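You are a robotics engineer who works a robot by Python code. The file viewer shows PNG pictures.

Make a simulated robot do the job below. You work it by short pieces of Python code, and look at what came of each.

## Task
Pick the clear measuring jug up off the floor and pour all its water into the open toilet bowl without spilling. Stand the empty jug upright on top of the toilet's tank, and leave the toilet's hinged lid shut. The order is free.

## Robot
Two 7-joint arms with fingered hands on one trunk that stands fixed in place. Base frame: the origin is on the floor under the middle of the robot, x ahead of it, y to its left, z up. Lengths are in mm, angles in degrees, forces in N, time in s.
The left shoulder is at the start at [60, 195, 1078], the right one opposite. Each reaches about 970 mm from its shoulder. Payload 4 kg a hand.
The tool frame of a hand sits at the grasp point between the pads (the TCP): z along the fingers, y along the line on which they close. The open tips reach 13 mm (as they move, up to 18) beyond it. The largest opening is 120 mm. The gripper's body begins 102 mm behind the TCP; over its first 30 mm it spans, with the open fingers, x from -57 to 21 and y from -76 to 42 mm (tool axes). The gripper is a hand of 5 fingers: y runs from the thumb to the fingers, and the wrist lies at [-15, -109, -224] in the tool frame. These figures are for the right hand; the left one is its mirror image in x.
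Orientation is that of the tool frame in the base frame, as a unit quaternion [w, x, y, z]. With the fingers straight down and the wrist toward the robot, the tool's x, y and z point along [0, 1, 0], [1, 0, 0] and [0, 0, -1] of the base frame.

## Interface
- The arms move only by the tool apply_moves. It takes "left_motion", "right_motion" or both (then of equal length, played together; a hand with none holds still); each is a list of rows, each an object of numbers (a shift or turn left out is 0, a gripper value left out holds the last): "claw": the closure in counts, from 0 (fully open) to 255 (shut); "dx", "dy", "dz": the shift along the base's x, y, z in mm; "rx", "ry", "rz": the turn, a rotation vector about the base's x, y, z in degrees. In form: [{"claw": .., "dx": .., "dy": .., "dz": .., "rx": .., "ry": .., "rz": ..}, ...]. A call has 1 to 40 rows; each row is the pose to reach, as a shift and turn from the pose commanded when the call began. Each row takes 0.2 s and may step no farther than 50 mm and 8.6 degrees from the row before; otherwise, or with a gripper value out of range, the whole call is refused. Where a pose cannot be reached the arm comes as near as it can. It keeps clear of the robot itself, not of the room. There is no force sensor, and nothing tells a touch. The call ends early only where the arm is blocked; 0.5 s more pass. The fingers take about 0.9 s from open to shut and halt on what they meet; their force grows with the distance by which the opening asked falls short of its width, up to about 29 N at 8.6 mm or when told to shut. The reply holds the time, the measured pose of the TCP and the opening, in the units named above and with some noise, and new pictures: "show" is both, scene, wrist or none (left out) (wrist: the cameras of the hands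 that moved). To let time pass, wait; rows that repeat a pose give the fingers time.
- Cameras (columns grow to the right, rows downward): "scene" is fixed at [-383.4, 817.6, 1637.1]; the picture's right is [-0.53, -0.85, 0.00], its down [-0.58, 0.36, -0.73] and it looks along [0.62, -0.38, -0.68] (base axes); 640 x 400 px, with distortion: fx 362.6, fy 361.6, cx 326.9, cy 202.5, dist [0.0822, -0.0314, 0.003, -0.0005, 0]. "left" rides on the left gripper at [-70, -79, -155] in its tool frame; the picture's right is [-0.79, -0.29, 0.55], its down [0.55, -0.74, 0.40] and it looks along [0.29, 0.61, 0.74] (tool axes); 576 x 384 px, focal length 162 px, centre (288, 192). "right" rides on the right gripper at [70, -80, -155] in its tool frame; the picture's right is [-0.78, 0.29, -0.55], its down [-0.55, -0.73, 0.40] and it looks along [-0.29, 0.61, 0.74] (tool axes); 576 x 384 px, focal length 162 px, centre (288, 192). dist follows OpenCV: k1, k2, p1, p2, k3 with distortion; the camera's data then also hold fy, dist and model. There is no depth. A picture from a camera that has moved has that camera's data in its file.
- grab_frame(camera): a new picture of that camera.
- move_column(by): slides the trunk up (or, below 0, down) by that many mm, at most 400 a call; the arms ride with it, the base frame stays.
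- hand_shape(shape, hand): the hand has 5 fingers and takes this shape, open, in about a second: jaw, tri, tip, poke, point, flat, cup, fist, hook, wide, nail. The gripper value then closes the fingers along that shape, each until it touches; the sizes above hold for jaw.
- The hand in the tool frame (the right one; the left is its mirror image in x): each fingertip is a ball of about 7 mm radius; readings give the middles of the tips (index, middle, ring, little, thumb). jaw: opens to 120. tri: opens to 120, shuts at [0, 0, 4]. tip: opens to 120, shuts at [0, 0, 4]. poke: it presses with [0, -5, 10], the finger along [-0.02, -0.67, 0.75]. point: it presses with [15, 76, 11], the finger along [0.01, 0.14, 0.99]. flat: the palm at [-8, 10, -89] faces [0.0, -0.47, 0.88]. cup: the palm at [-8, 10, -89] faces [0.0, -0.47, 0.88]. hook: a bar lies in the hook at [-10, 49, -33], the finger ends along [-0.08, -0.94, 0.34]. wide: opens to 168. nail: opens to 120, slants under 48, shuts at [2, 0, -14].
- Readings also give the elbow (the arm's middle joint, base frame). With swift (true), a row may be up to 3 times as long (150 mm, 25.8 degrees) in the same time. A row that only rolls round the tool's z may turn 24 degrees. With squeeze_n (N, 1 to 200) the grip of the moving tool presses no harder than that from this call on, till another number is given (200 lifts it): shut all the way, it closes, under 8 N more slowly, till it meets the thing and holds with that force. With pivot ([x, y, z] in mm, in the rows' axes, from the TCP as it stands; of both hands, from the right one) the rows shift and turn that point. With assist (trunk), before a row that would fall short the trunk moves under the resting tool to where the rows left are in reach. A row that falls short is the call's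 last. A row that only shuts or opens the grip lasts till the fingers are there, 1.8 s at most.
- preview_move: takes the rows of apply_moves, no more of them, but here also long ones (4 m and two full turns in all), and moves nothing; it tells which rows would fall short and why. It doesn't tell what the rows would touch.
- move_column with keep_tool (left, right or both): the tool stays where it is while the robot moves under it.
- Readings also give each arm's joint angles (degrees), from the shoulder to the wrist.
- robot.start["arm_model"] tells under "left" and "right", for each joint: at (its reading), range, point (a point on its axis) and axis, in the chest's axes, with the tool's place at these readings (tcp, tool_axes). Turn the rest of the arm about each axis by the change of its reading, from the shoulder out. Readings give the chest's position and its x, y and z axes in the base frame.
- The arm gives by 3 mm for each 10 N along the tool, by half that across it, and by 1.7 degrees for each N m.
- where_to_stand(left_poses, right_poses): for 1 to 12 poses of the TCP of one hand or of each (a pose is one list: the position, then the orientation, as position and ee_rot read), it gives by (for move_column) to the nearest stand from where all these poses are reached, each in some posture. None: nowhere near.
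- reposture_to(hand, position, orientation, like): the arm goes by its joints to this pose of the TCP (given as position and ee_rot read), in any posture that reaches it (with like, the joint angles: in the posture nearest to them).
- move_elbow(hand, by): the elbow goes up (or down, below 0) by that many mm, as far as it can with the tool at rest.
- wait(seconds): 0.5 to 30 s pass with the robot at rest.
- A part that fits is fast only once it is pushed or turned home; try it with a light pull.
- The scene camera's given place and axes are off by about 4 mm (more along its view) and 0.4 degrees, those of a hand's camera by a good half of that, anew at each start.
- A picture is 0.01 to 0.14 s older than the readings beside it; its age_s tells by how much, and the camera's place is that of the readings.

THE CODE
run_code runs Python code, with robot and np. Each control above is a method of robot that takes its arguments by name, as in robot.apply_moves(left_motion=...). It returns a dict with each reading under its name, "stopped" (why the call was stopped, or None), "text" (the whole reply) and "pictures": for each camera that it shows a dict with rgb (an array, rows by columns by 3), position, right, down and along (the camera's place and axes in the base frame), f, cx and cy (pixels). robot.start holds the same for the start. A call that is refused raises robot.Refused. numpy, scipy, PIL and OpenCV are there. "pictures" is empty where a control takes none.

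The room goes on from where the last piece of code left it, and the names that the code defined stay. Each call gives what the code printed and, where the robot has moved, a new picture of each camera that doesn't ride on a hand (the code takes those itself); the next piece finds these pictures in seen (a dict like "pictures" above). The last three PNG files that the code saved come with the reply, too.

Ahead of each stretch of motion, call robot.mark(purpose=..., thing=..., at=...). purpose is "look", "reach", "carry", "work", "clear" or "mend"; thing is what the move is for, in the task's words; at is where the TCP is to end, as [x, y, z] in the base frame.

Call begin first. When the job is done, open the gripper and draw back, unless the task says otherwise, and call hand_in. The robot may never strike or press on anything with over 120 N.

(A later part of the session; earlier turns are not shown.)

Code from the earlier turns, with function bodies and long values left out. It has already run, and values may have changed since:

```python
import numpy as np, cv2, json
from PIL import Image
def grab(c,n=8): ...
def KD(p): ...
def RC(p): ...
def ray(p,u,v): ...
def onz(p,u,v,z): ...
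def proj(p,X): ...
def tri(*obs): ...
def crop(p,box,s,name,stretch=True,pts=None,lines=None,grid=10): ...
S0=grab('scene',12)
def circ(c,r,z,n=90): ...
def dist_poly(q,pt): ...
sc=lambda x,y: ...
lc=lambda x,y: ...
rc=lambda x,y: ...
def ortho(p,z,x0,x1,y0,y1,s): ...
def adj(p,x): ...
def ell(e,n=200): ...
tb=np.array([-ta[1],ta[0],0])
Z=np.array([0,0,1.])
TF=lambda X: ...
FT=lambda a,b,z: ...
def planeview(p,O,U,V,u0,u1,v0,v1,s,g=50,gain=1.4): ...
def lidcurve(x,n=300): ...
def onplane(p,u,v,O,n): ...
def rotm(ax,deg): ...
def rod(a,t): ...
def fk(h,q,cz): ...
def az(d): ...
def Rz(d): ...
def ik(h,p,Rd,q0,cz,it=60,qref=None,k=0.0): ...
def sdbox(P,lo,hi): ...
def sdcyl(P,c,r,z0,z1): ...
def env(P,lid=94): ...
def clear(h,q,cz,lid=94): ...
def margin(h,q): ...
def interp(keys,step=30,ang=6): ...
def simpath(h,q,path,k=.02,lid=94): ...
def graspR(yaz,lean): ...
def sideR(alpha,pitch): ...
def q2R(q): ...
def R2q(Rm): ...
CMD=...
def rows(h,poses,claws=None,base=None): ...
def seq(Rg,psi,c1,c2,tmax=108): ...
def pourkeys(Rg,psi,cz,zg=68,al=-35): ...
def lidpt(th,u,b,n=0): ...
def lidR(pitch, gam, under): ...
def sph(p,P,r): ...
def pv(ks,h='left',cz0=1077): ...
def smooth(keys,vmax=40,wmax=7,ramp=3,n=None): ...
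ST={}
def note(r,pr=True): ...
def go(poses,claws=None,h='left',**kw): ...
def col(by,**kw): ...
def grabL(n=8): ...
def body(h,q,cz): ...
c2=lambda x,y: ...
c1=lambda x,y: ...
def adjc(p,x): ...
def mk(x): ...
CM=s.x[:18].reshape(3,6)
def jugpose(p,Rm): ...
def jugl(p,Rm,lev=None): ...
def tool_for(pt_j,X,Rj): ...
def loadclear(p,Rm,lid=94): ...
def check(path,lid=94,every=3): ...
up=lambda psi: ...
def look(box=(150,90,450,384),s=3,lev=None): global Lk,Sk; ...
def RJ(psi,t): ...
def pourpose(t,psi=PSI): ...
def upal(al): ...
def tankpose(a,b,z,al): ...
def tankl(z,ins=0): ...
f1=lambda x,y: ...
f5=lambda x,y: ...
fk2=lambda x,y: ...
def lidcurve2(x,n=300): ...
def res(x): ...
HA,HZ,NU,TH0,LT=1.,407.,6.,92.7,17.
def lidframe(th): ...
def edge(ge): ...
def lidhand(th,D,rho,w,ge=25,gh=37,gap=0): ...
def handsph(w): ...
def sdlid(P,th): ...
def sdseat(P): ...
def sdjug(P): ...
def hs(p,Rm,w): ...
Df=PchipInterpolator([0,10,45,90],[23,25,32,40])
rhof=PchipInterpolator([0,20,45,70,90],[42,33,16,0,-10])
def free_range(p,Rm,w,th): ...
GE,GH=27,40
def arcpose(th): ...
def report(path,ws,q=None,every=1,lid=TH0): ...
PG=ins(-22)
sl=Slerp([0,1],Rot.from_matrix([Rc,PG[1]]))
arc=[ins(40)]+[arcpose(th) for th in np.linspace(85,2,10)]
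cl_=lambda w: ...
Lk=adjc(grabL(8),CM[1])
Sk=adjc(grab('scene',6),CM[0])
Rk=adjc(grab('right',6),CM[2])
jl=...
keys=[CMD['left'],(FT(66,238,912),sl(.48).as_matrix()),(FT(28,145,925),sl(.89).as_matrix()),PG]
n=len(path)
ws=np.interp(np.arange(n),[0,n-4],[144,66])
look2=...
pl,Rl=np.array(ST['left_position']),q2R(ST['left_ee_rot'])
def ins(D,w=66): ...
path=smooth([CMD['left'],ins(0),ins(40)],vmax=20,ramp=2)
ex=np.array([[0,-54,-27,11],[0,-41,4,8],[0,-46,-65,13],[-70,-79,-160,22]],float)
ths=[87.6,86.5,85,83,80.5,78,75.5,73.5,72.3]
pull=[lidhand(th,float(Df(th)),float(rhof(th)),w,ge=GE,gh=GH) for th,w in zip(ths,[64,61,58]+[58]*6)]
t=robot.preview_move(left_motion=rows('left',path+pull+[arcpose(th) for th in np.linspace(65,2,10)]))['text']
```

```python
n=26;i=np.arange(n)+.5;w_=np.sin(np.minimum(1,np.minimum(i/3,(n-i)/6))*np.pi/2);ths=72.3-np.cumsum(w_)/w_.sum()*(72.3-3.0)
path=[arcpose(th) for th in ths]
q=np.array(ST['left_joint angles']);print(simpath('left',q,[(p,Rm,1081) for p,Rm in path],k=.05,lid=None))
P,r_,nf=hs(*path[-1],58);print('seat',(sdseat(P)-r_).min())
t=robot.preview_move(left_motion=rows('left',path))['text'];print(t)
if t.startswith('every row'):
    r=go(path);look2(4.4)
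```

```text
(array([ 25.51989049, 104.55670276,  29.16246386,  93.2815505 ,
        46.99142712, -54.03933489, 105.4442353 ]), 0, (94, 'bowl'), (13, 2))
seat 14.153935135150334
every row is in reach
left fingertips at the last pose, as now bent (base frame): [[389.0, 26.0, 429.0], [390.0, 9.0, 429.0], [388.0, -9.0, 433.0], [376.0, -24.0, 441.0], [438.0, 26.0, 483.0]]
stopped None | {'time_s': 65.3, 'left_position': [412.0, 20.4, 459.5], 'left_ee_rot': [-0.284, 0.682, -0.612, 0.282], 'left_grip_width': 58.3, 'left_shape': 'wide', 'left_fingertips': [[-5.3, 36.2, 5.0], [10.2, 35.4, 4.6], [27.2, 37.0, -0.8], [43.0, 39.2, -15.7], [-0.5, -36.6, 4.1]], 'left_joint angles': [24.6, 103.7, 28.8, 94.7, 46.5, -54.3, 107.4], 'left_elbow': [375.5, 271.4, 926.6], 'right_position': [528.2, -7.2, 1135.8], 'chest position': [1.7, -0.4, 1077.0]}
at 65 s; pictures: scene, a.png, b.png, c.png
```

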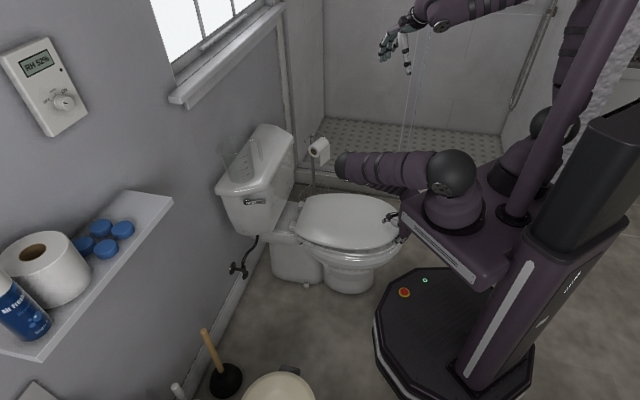

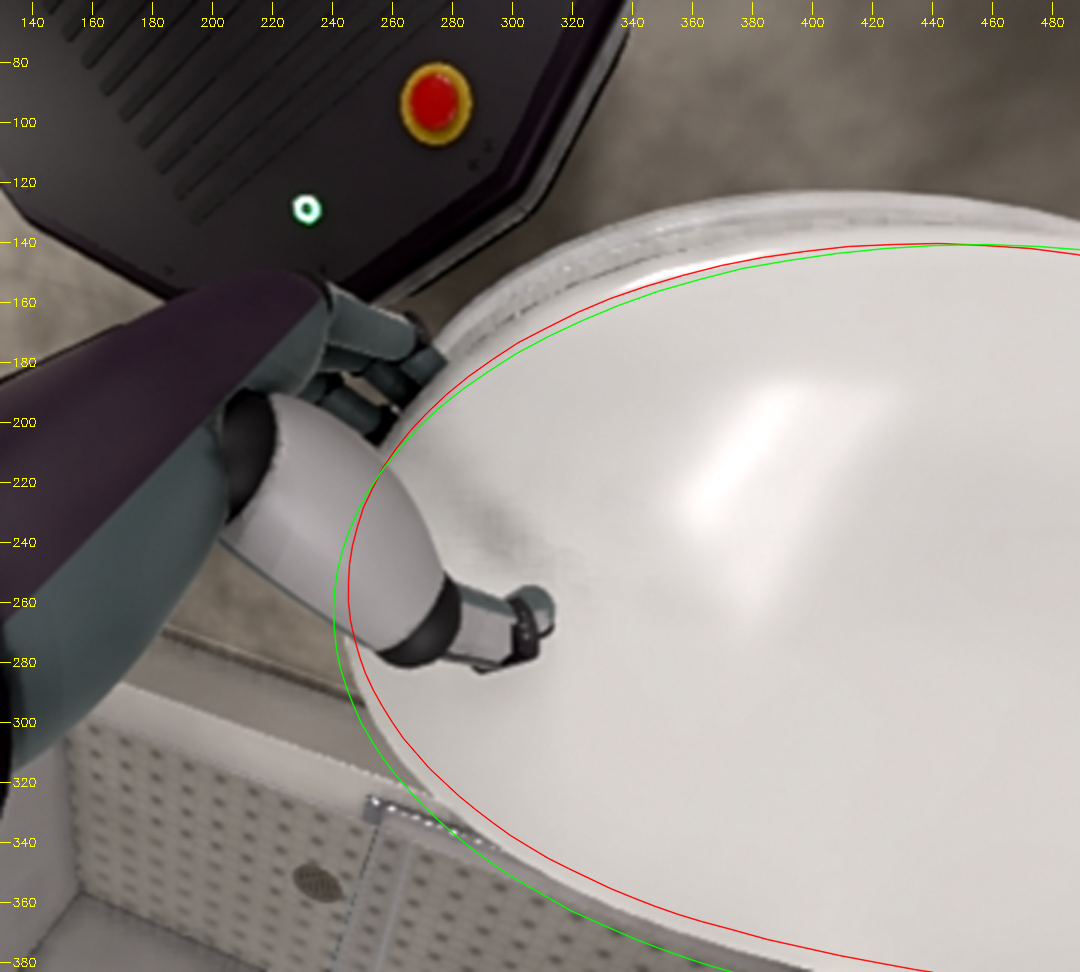

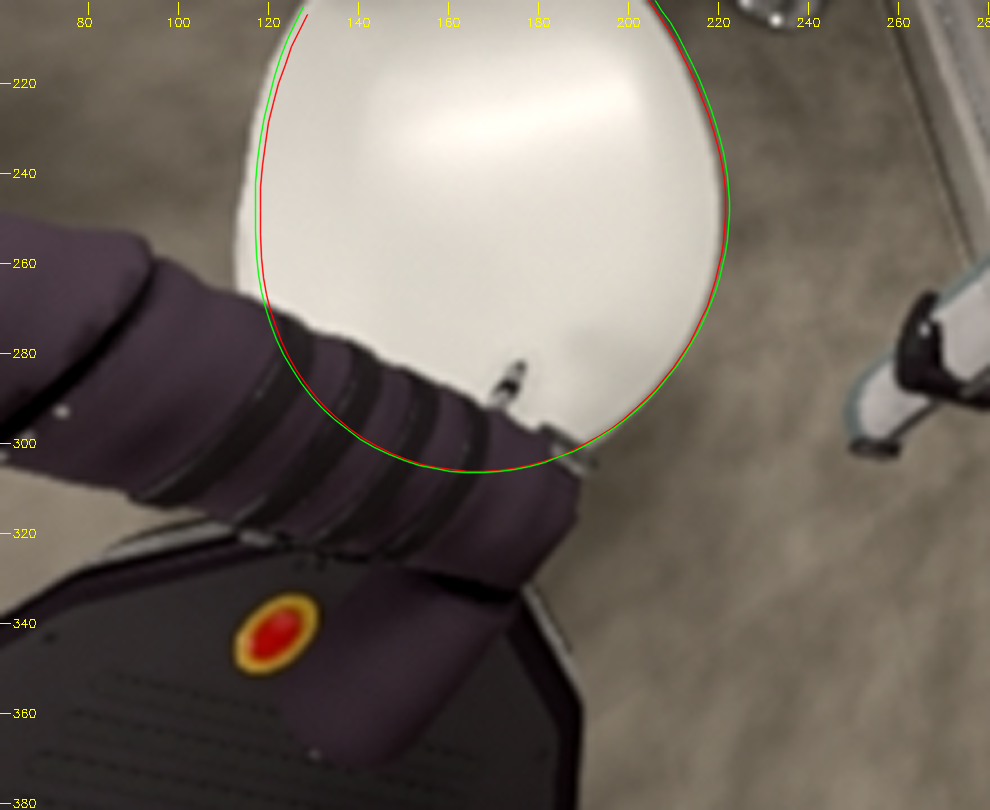

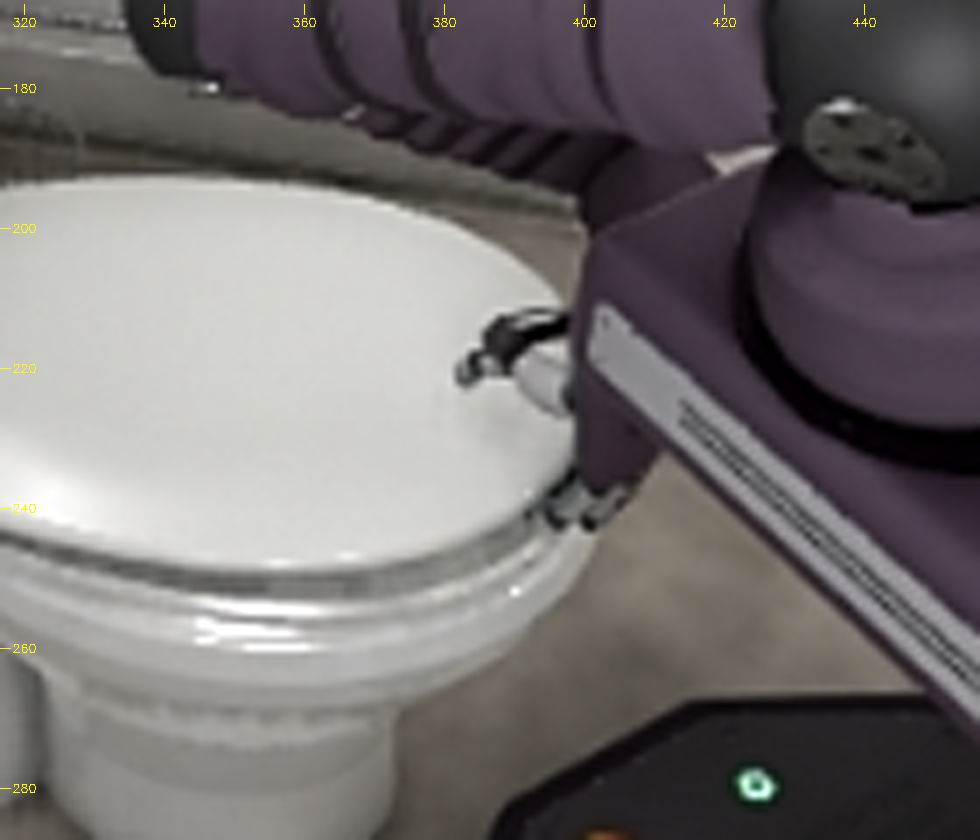

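```python
pe,Re=CMD['left'];m=az(190)
path=[(pe+m*d-Z*h,Re) for d,h in[(1,4),(4,8),(9,10.5),(16,11.5),(23,12),(30,12.5),(38,12.5),(48,11)]]
for p,Rm in path:
    P,r_,nf=hs(p,Rm,58);print((sdseat(P)-r_).min().round(1),(sdlid(P,0)-r_).min().round(1),end=' | ')
away=smooth([path[-1],(pe+m*66+Z*25,Re),(pe+m*60+[0,35,170],Re)],vmax=36,ramp=2)
for p,Rm in away:
    P,r_,nf=hs(p,Rm,70);print((sdlid(P,0)-r_).min().round(1),end=' ')
q=np.array(ST['left_joint angles']);print(simpath('left',q,[(p,Rm,1077) for p,Rm in path+away],k=.05,lid=None))
t=robot.preview_move(left_motion=rows('left',path+away))['text'];print(t)
if t.startswith('every row'):
    robot.mark(purpose='clear',thing="toilet's lid",at=[float(x) for x in away[-1][0]])
    cls=[cl_(58)]*(len(path)+2)+list(np.linspace(cl_(70),0,len(away)-2))
    r=go(path+away,claws=cls);look2(0,box=(130,40,576,384))
```

```text
10.2 -13.6 | 6.2 -16.5 | 3.7 -13.9 | 3.9 -11.7 | 3.8 -10.6 | 4.1 -3.8 | 6.2 4.1 | 14.2 14.1 | 24.4 38.9 55.3 77.9 102.6 127.9 151.1 160.6 (array([ 23.69376083,  84.06454278,  36.17683803, 126.57951073,
        54.51720858, -66.35626877, 118.90741432]), 0, (59, 'chest'), (11, 2))
every row is in reach
left fingertips at the last pose, as now bent (base frame): [[330.0, 50.0, 599.0], [330.0, 34.0, 600.0], [328.0, 17.0, 602.0], [317.0, 0.0, 613.0], [379.0, 50.0, 653.0]]
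stopped None | {'time_s': 69.9, 'left_position': [352.7, 45.5, 629.3], 'left_ee_rot': [-0.283, 0.682, -0.614, 0.279], 'left_grip_width': 166.9, 'left_shape': 'wide', 'left_fingertips': [[-6.0, 91.5, -11.5], [11.0, 91.6, -12.0], [27.8, 92.5, -16.9], [45.8, 90.1, -34.9], [0.3, -91.7, -16.1]], 'left_joint angles': [27.3, 86.7, 38.7, 126.9, 53.3, -70.2, 116.2], 'left_elbow': [383.3, 324.1, 1019.9], 'right_position': [528.2, -7.0, 1135.8], 'chest position': [1.1, 1.2, 1078.3]}
at 70 s; pictures: scene, a.png, b.png, c.png
```

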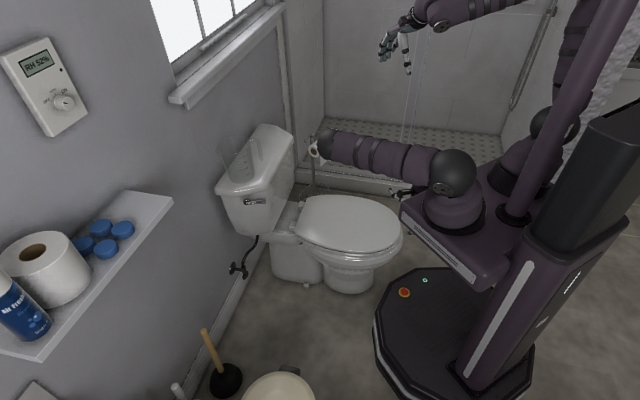

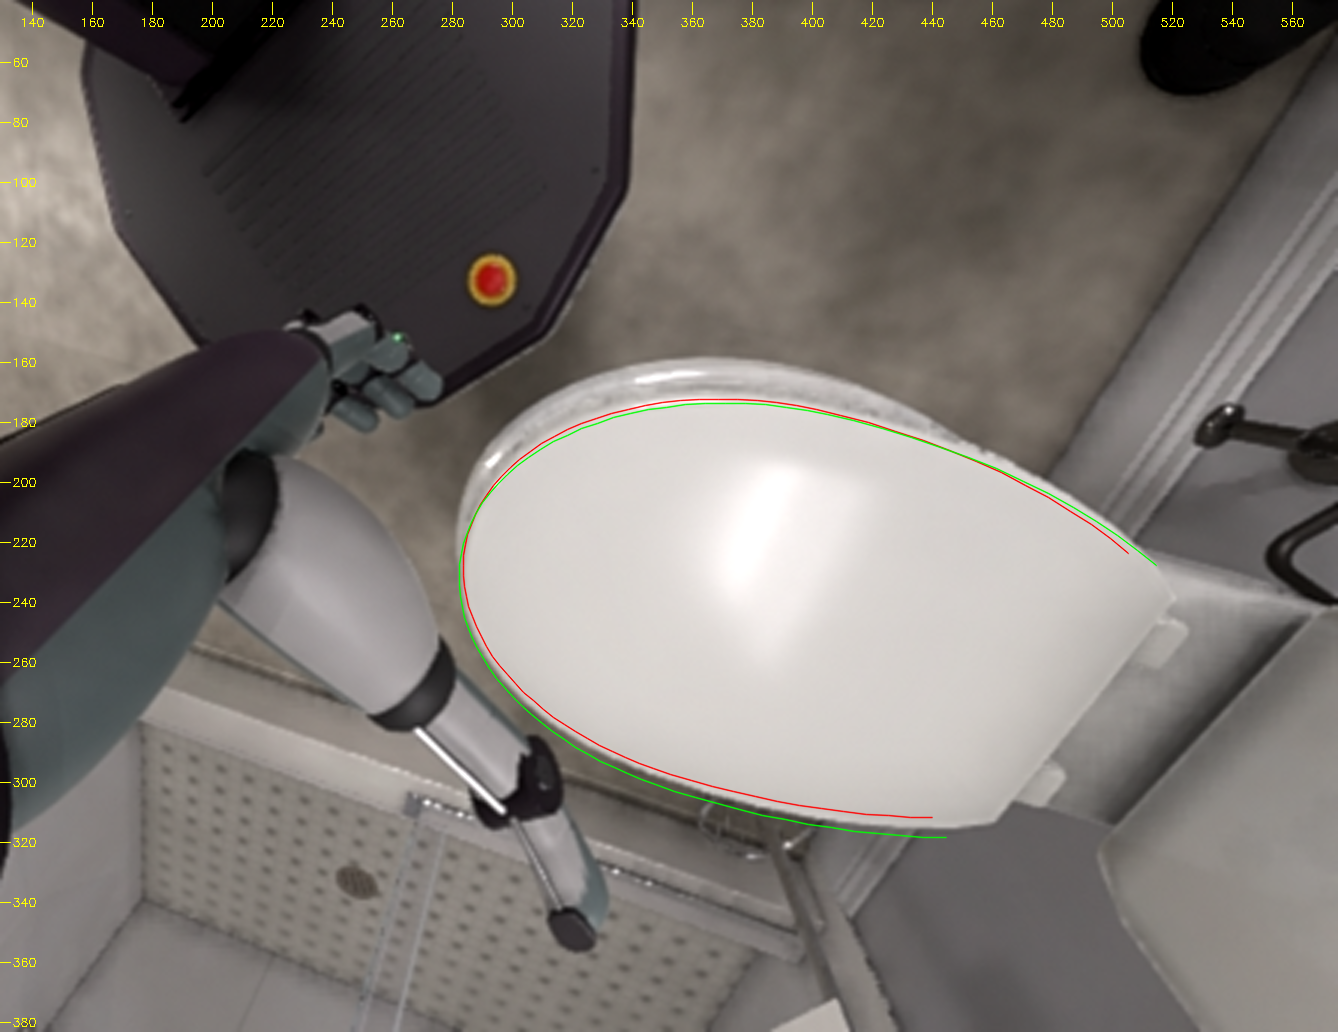

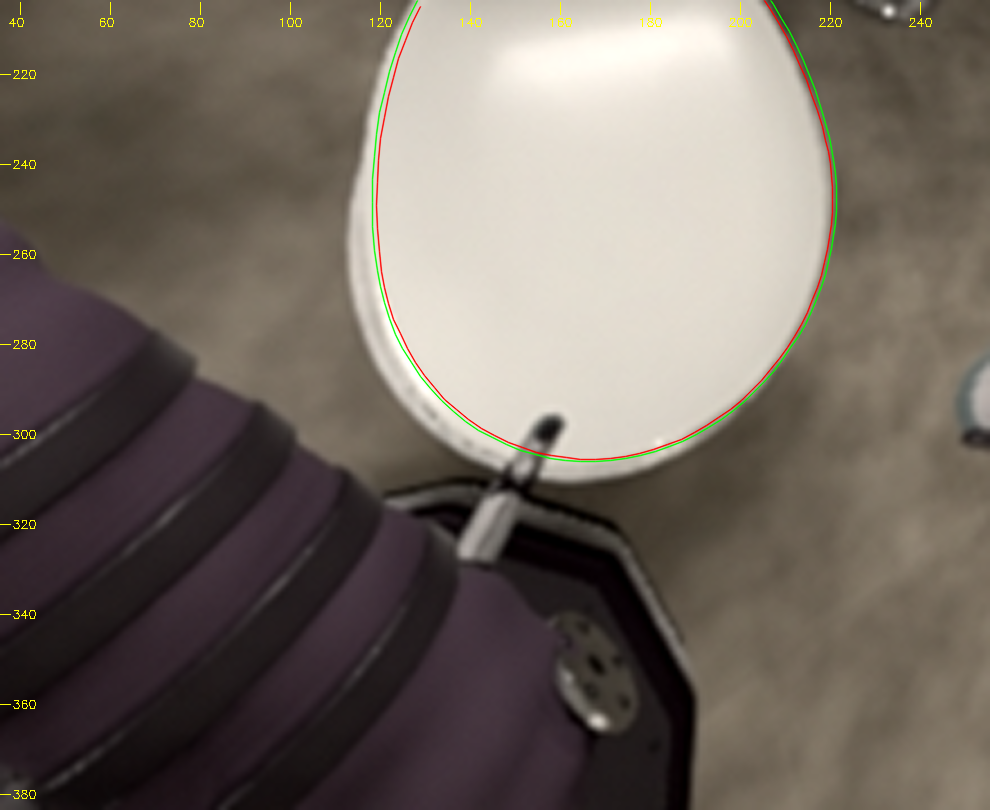

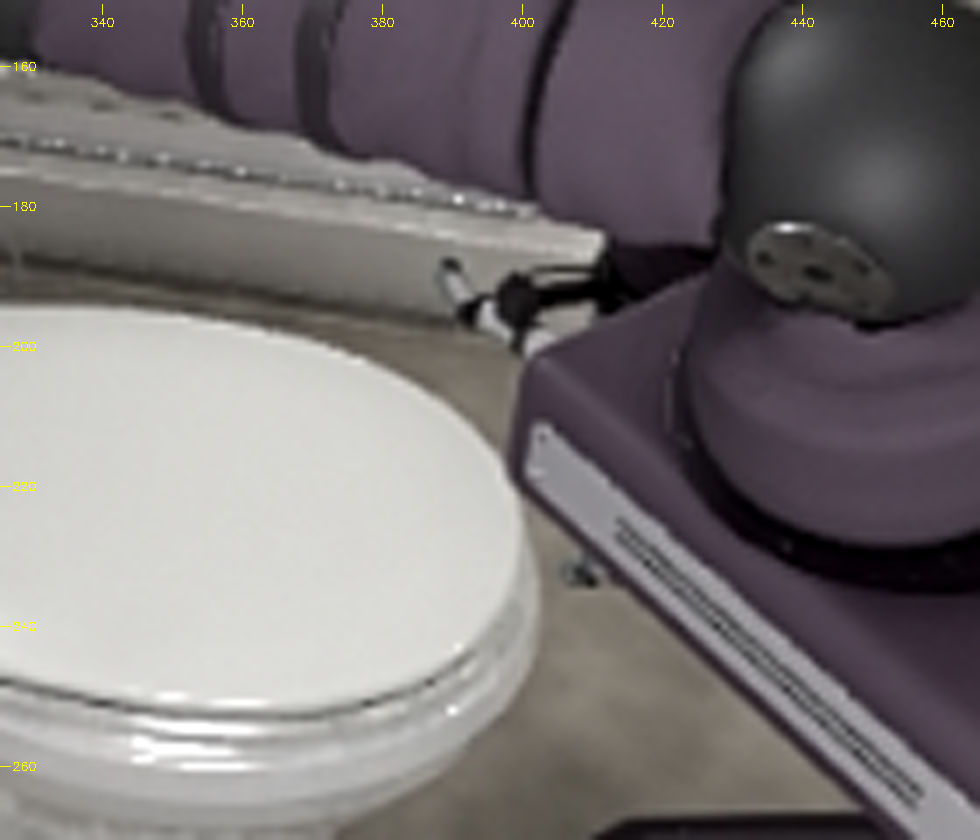

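```python
Sf=adjc(grab('scene',12),CM[0])
crop(Sf,(195,110,420,300),5,'a.png',grid=20,lines=jl)
d=np.abs(Sf['rgb']/Sf['rgb'][250:400,0:150].mean()-S0['rgb']/S0['rgb'][250:400,0:150].mean()).mean(2)
Image.fromarray(np.clip(d*700,0,255).astype(np.uint8)).resize((1280,800)).save('b.png')
crop(adjc(grab('right',8),CM[2]),(0,0,288,384),3,'c.png',grid=40)
```

```text
at 70 s; pictures: a.png, b.png, c.png
```

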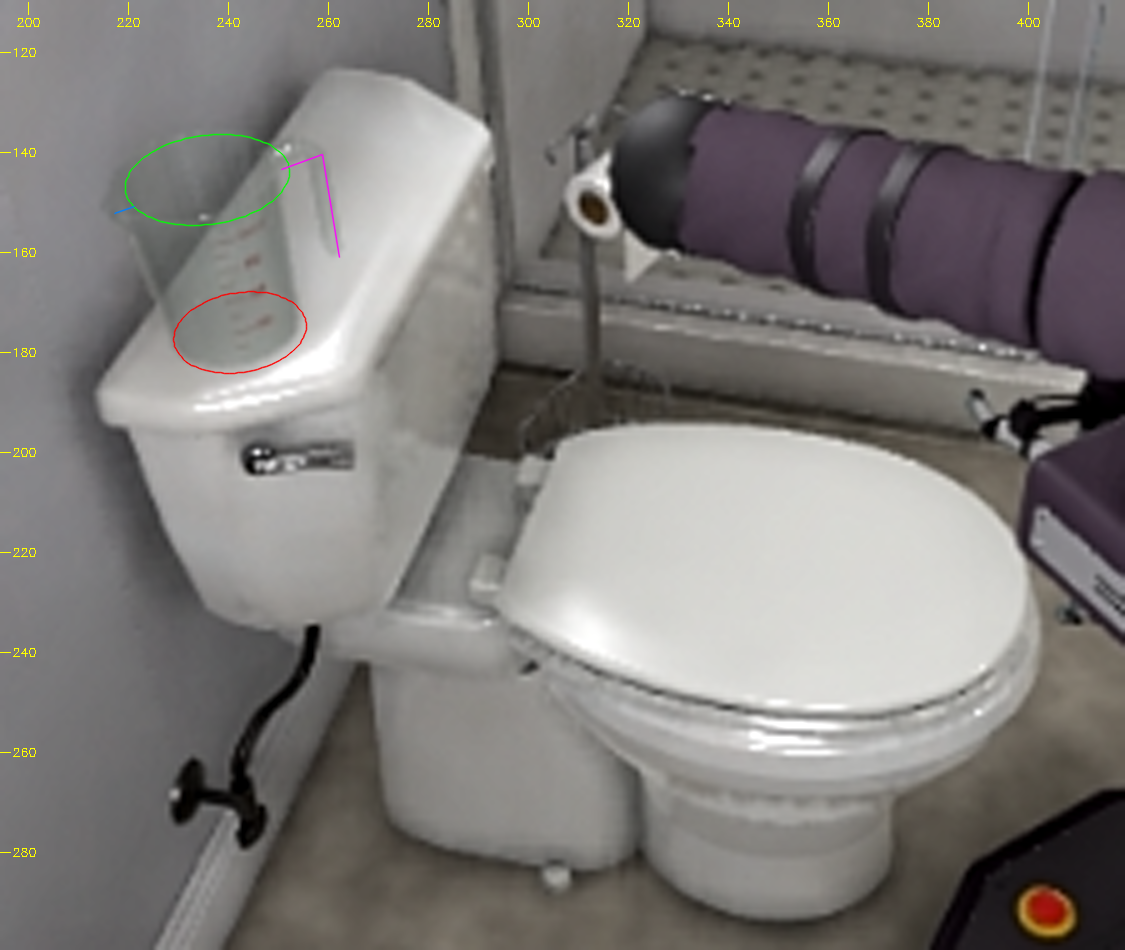

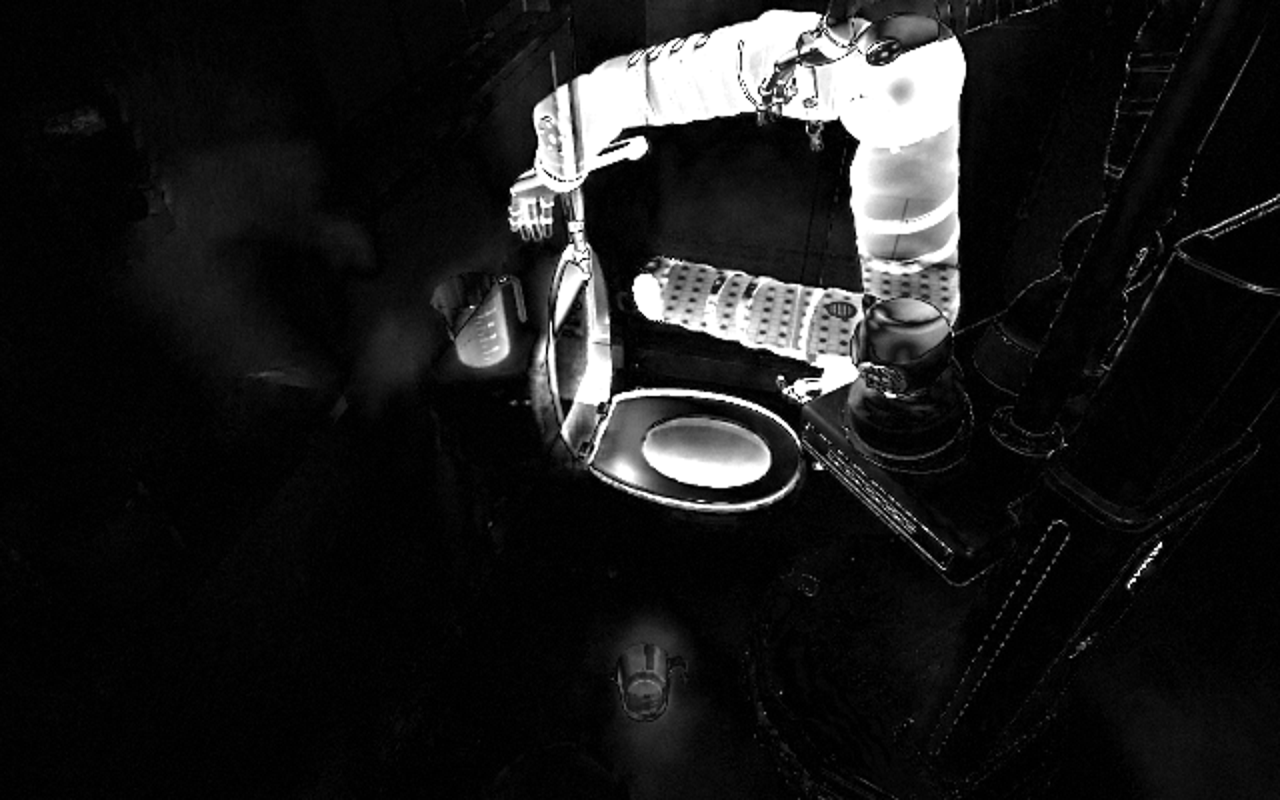

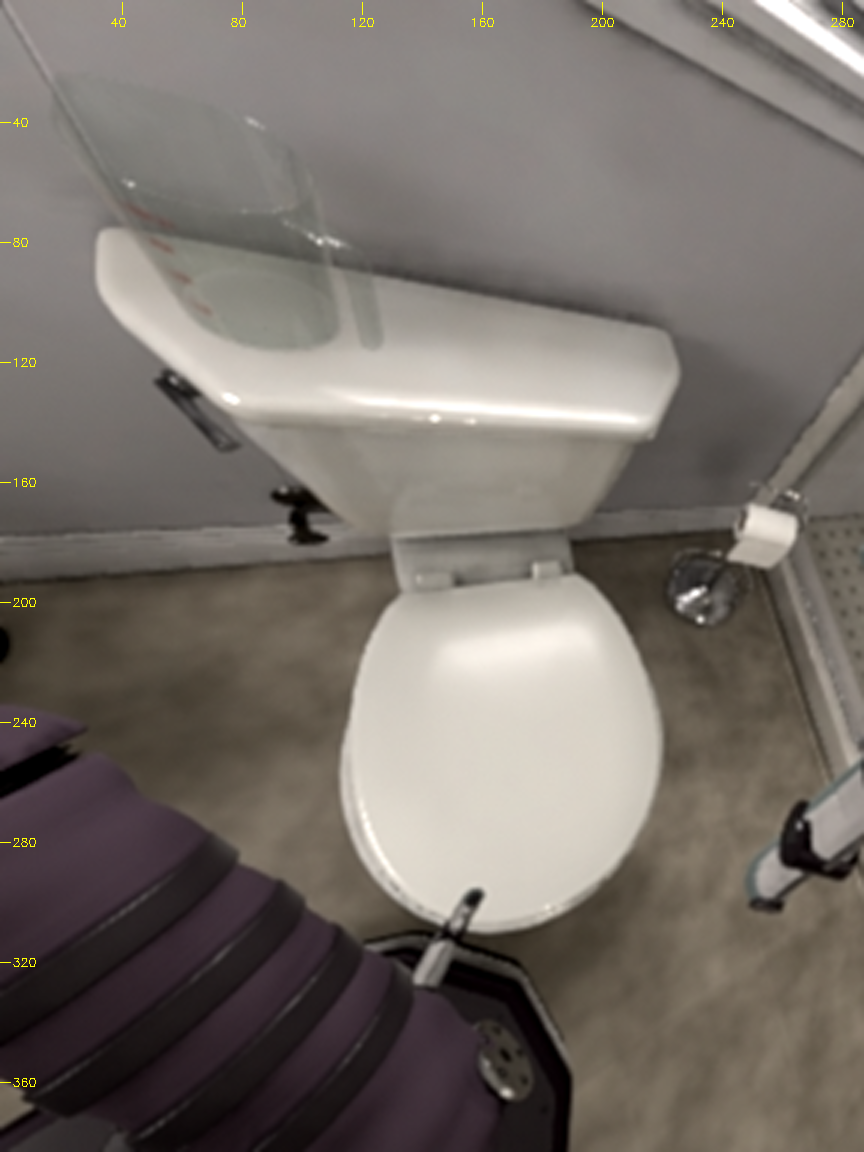

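Request:
hand_in()

```text
Handed in.
```

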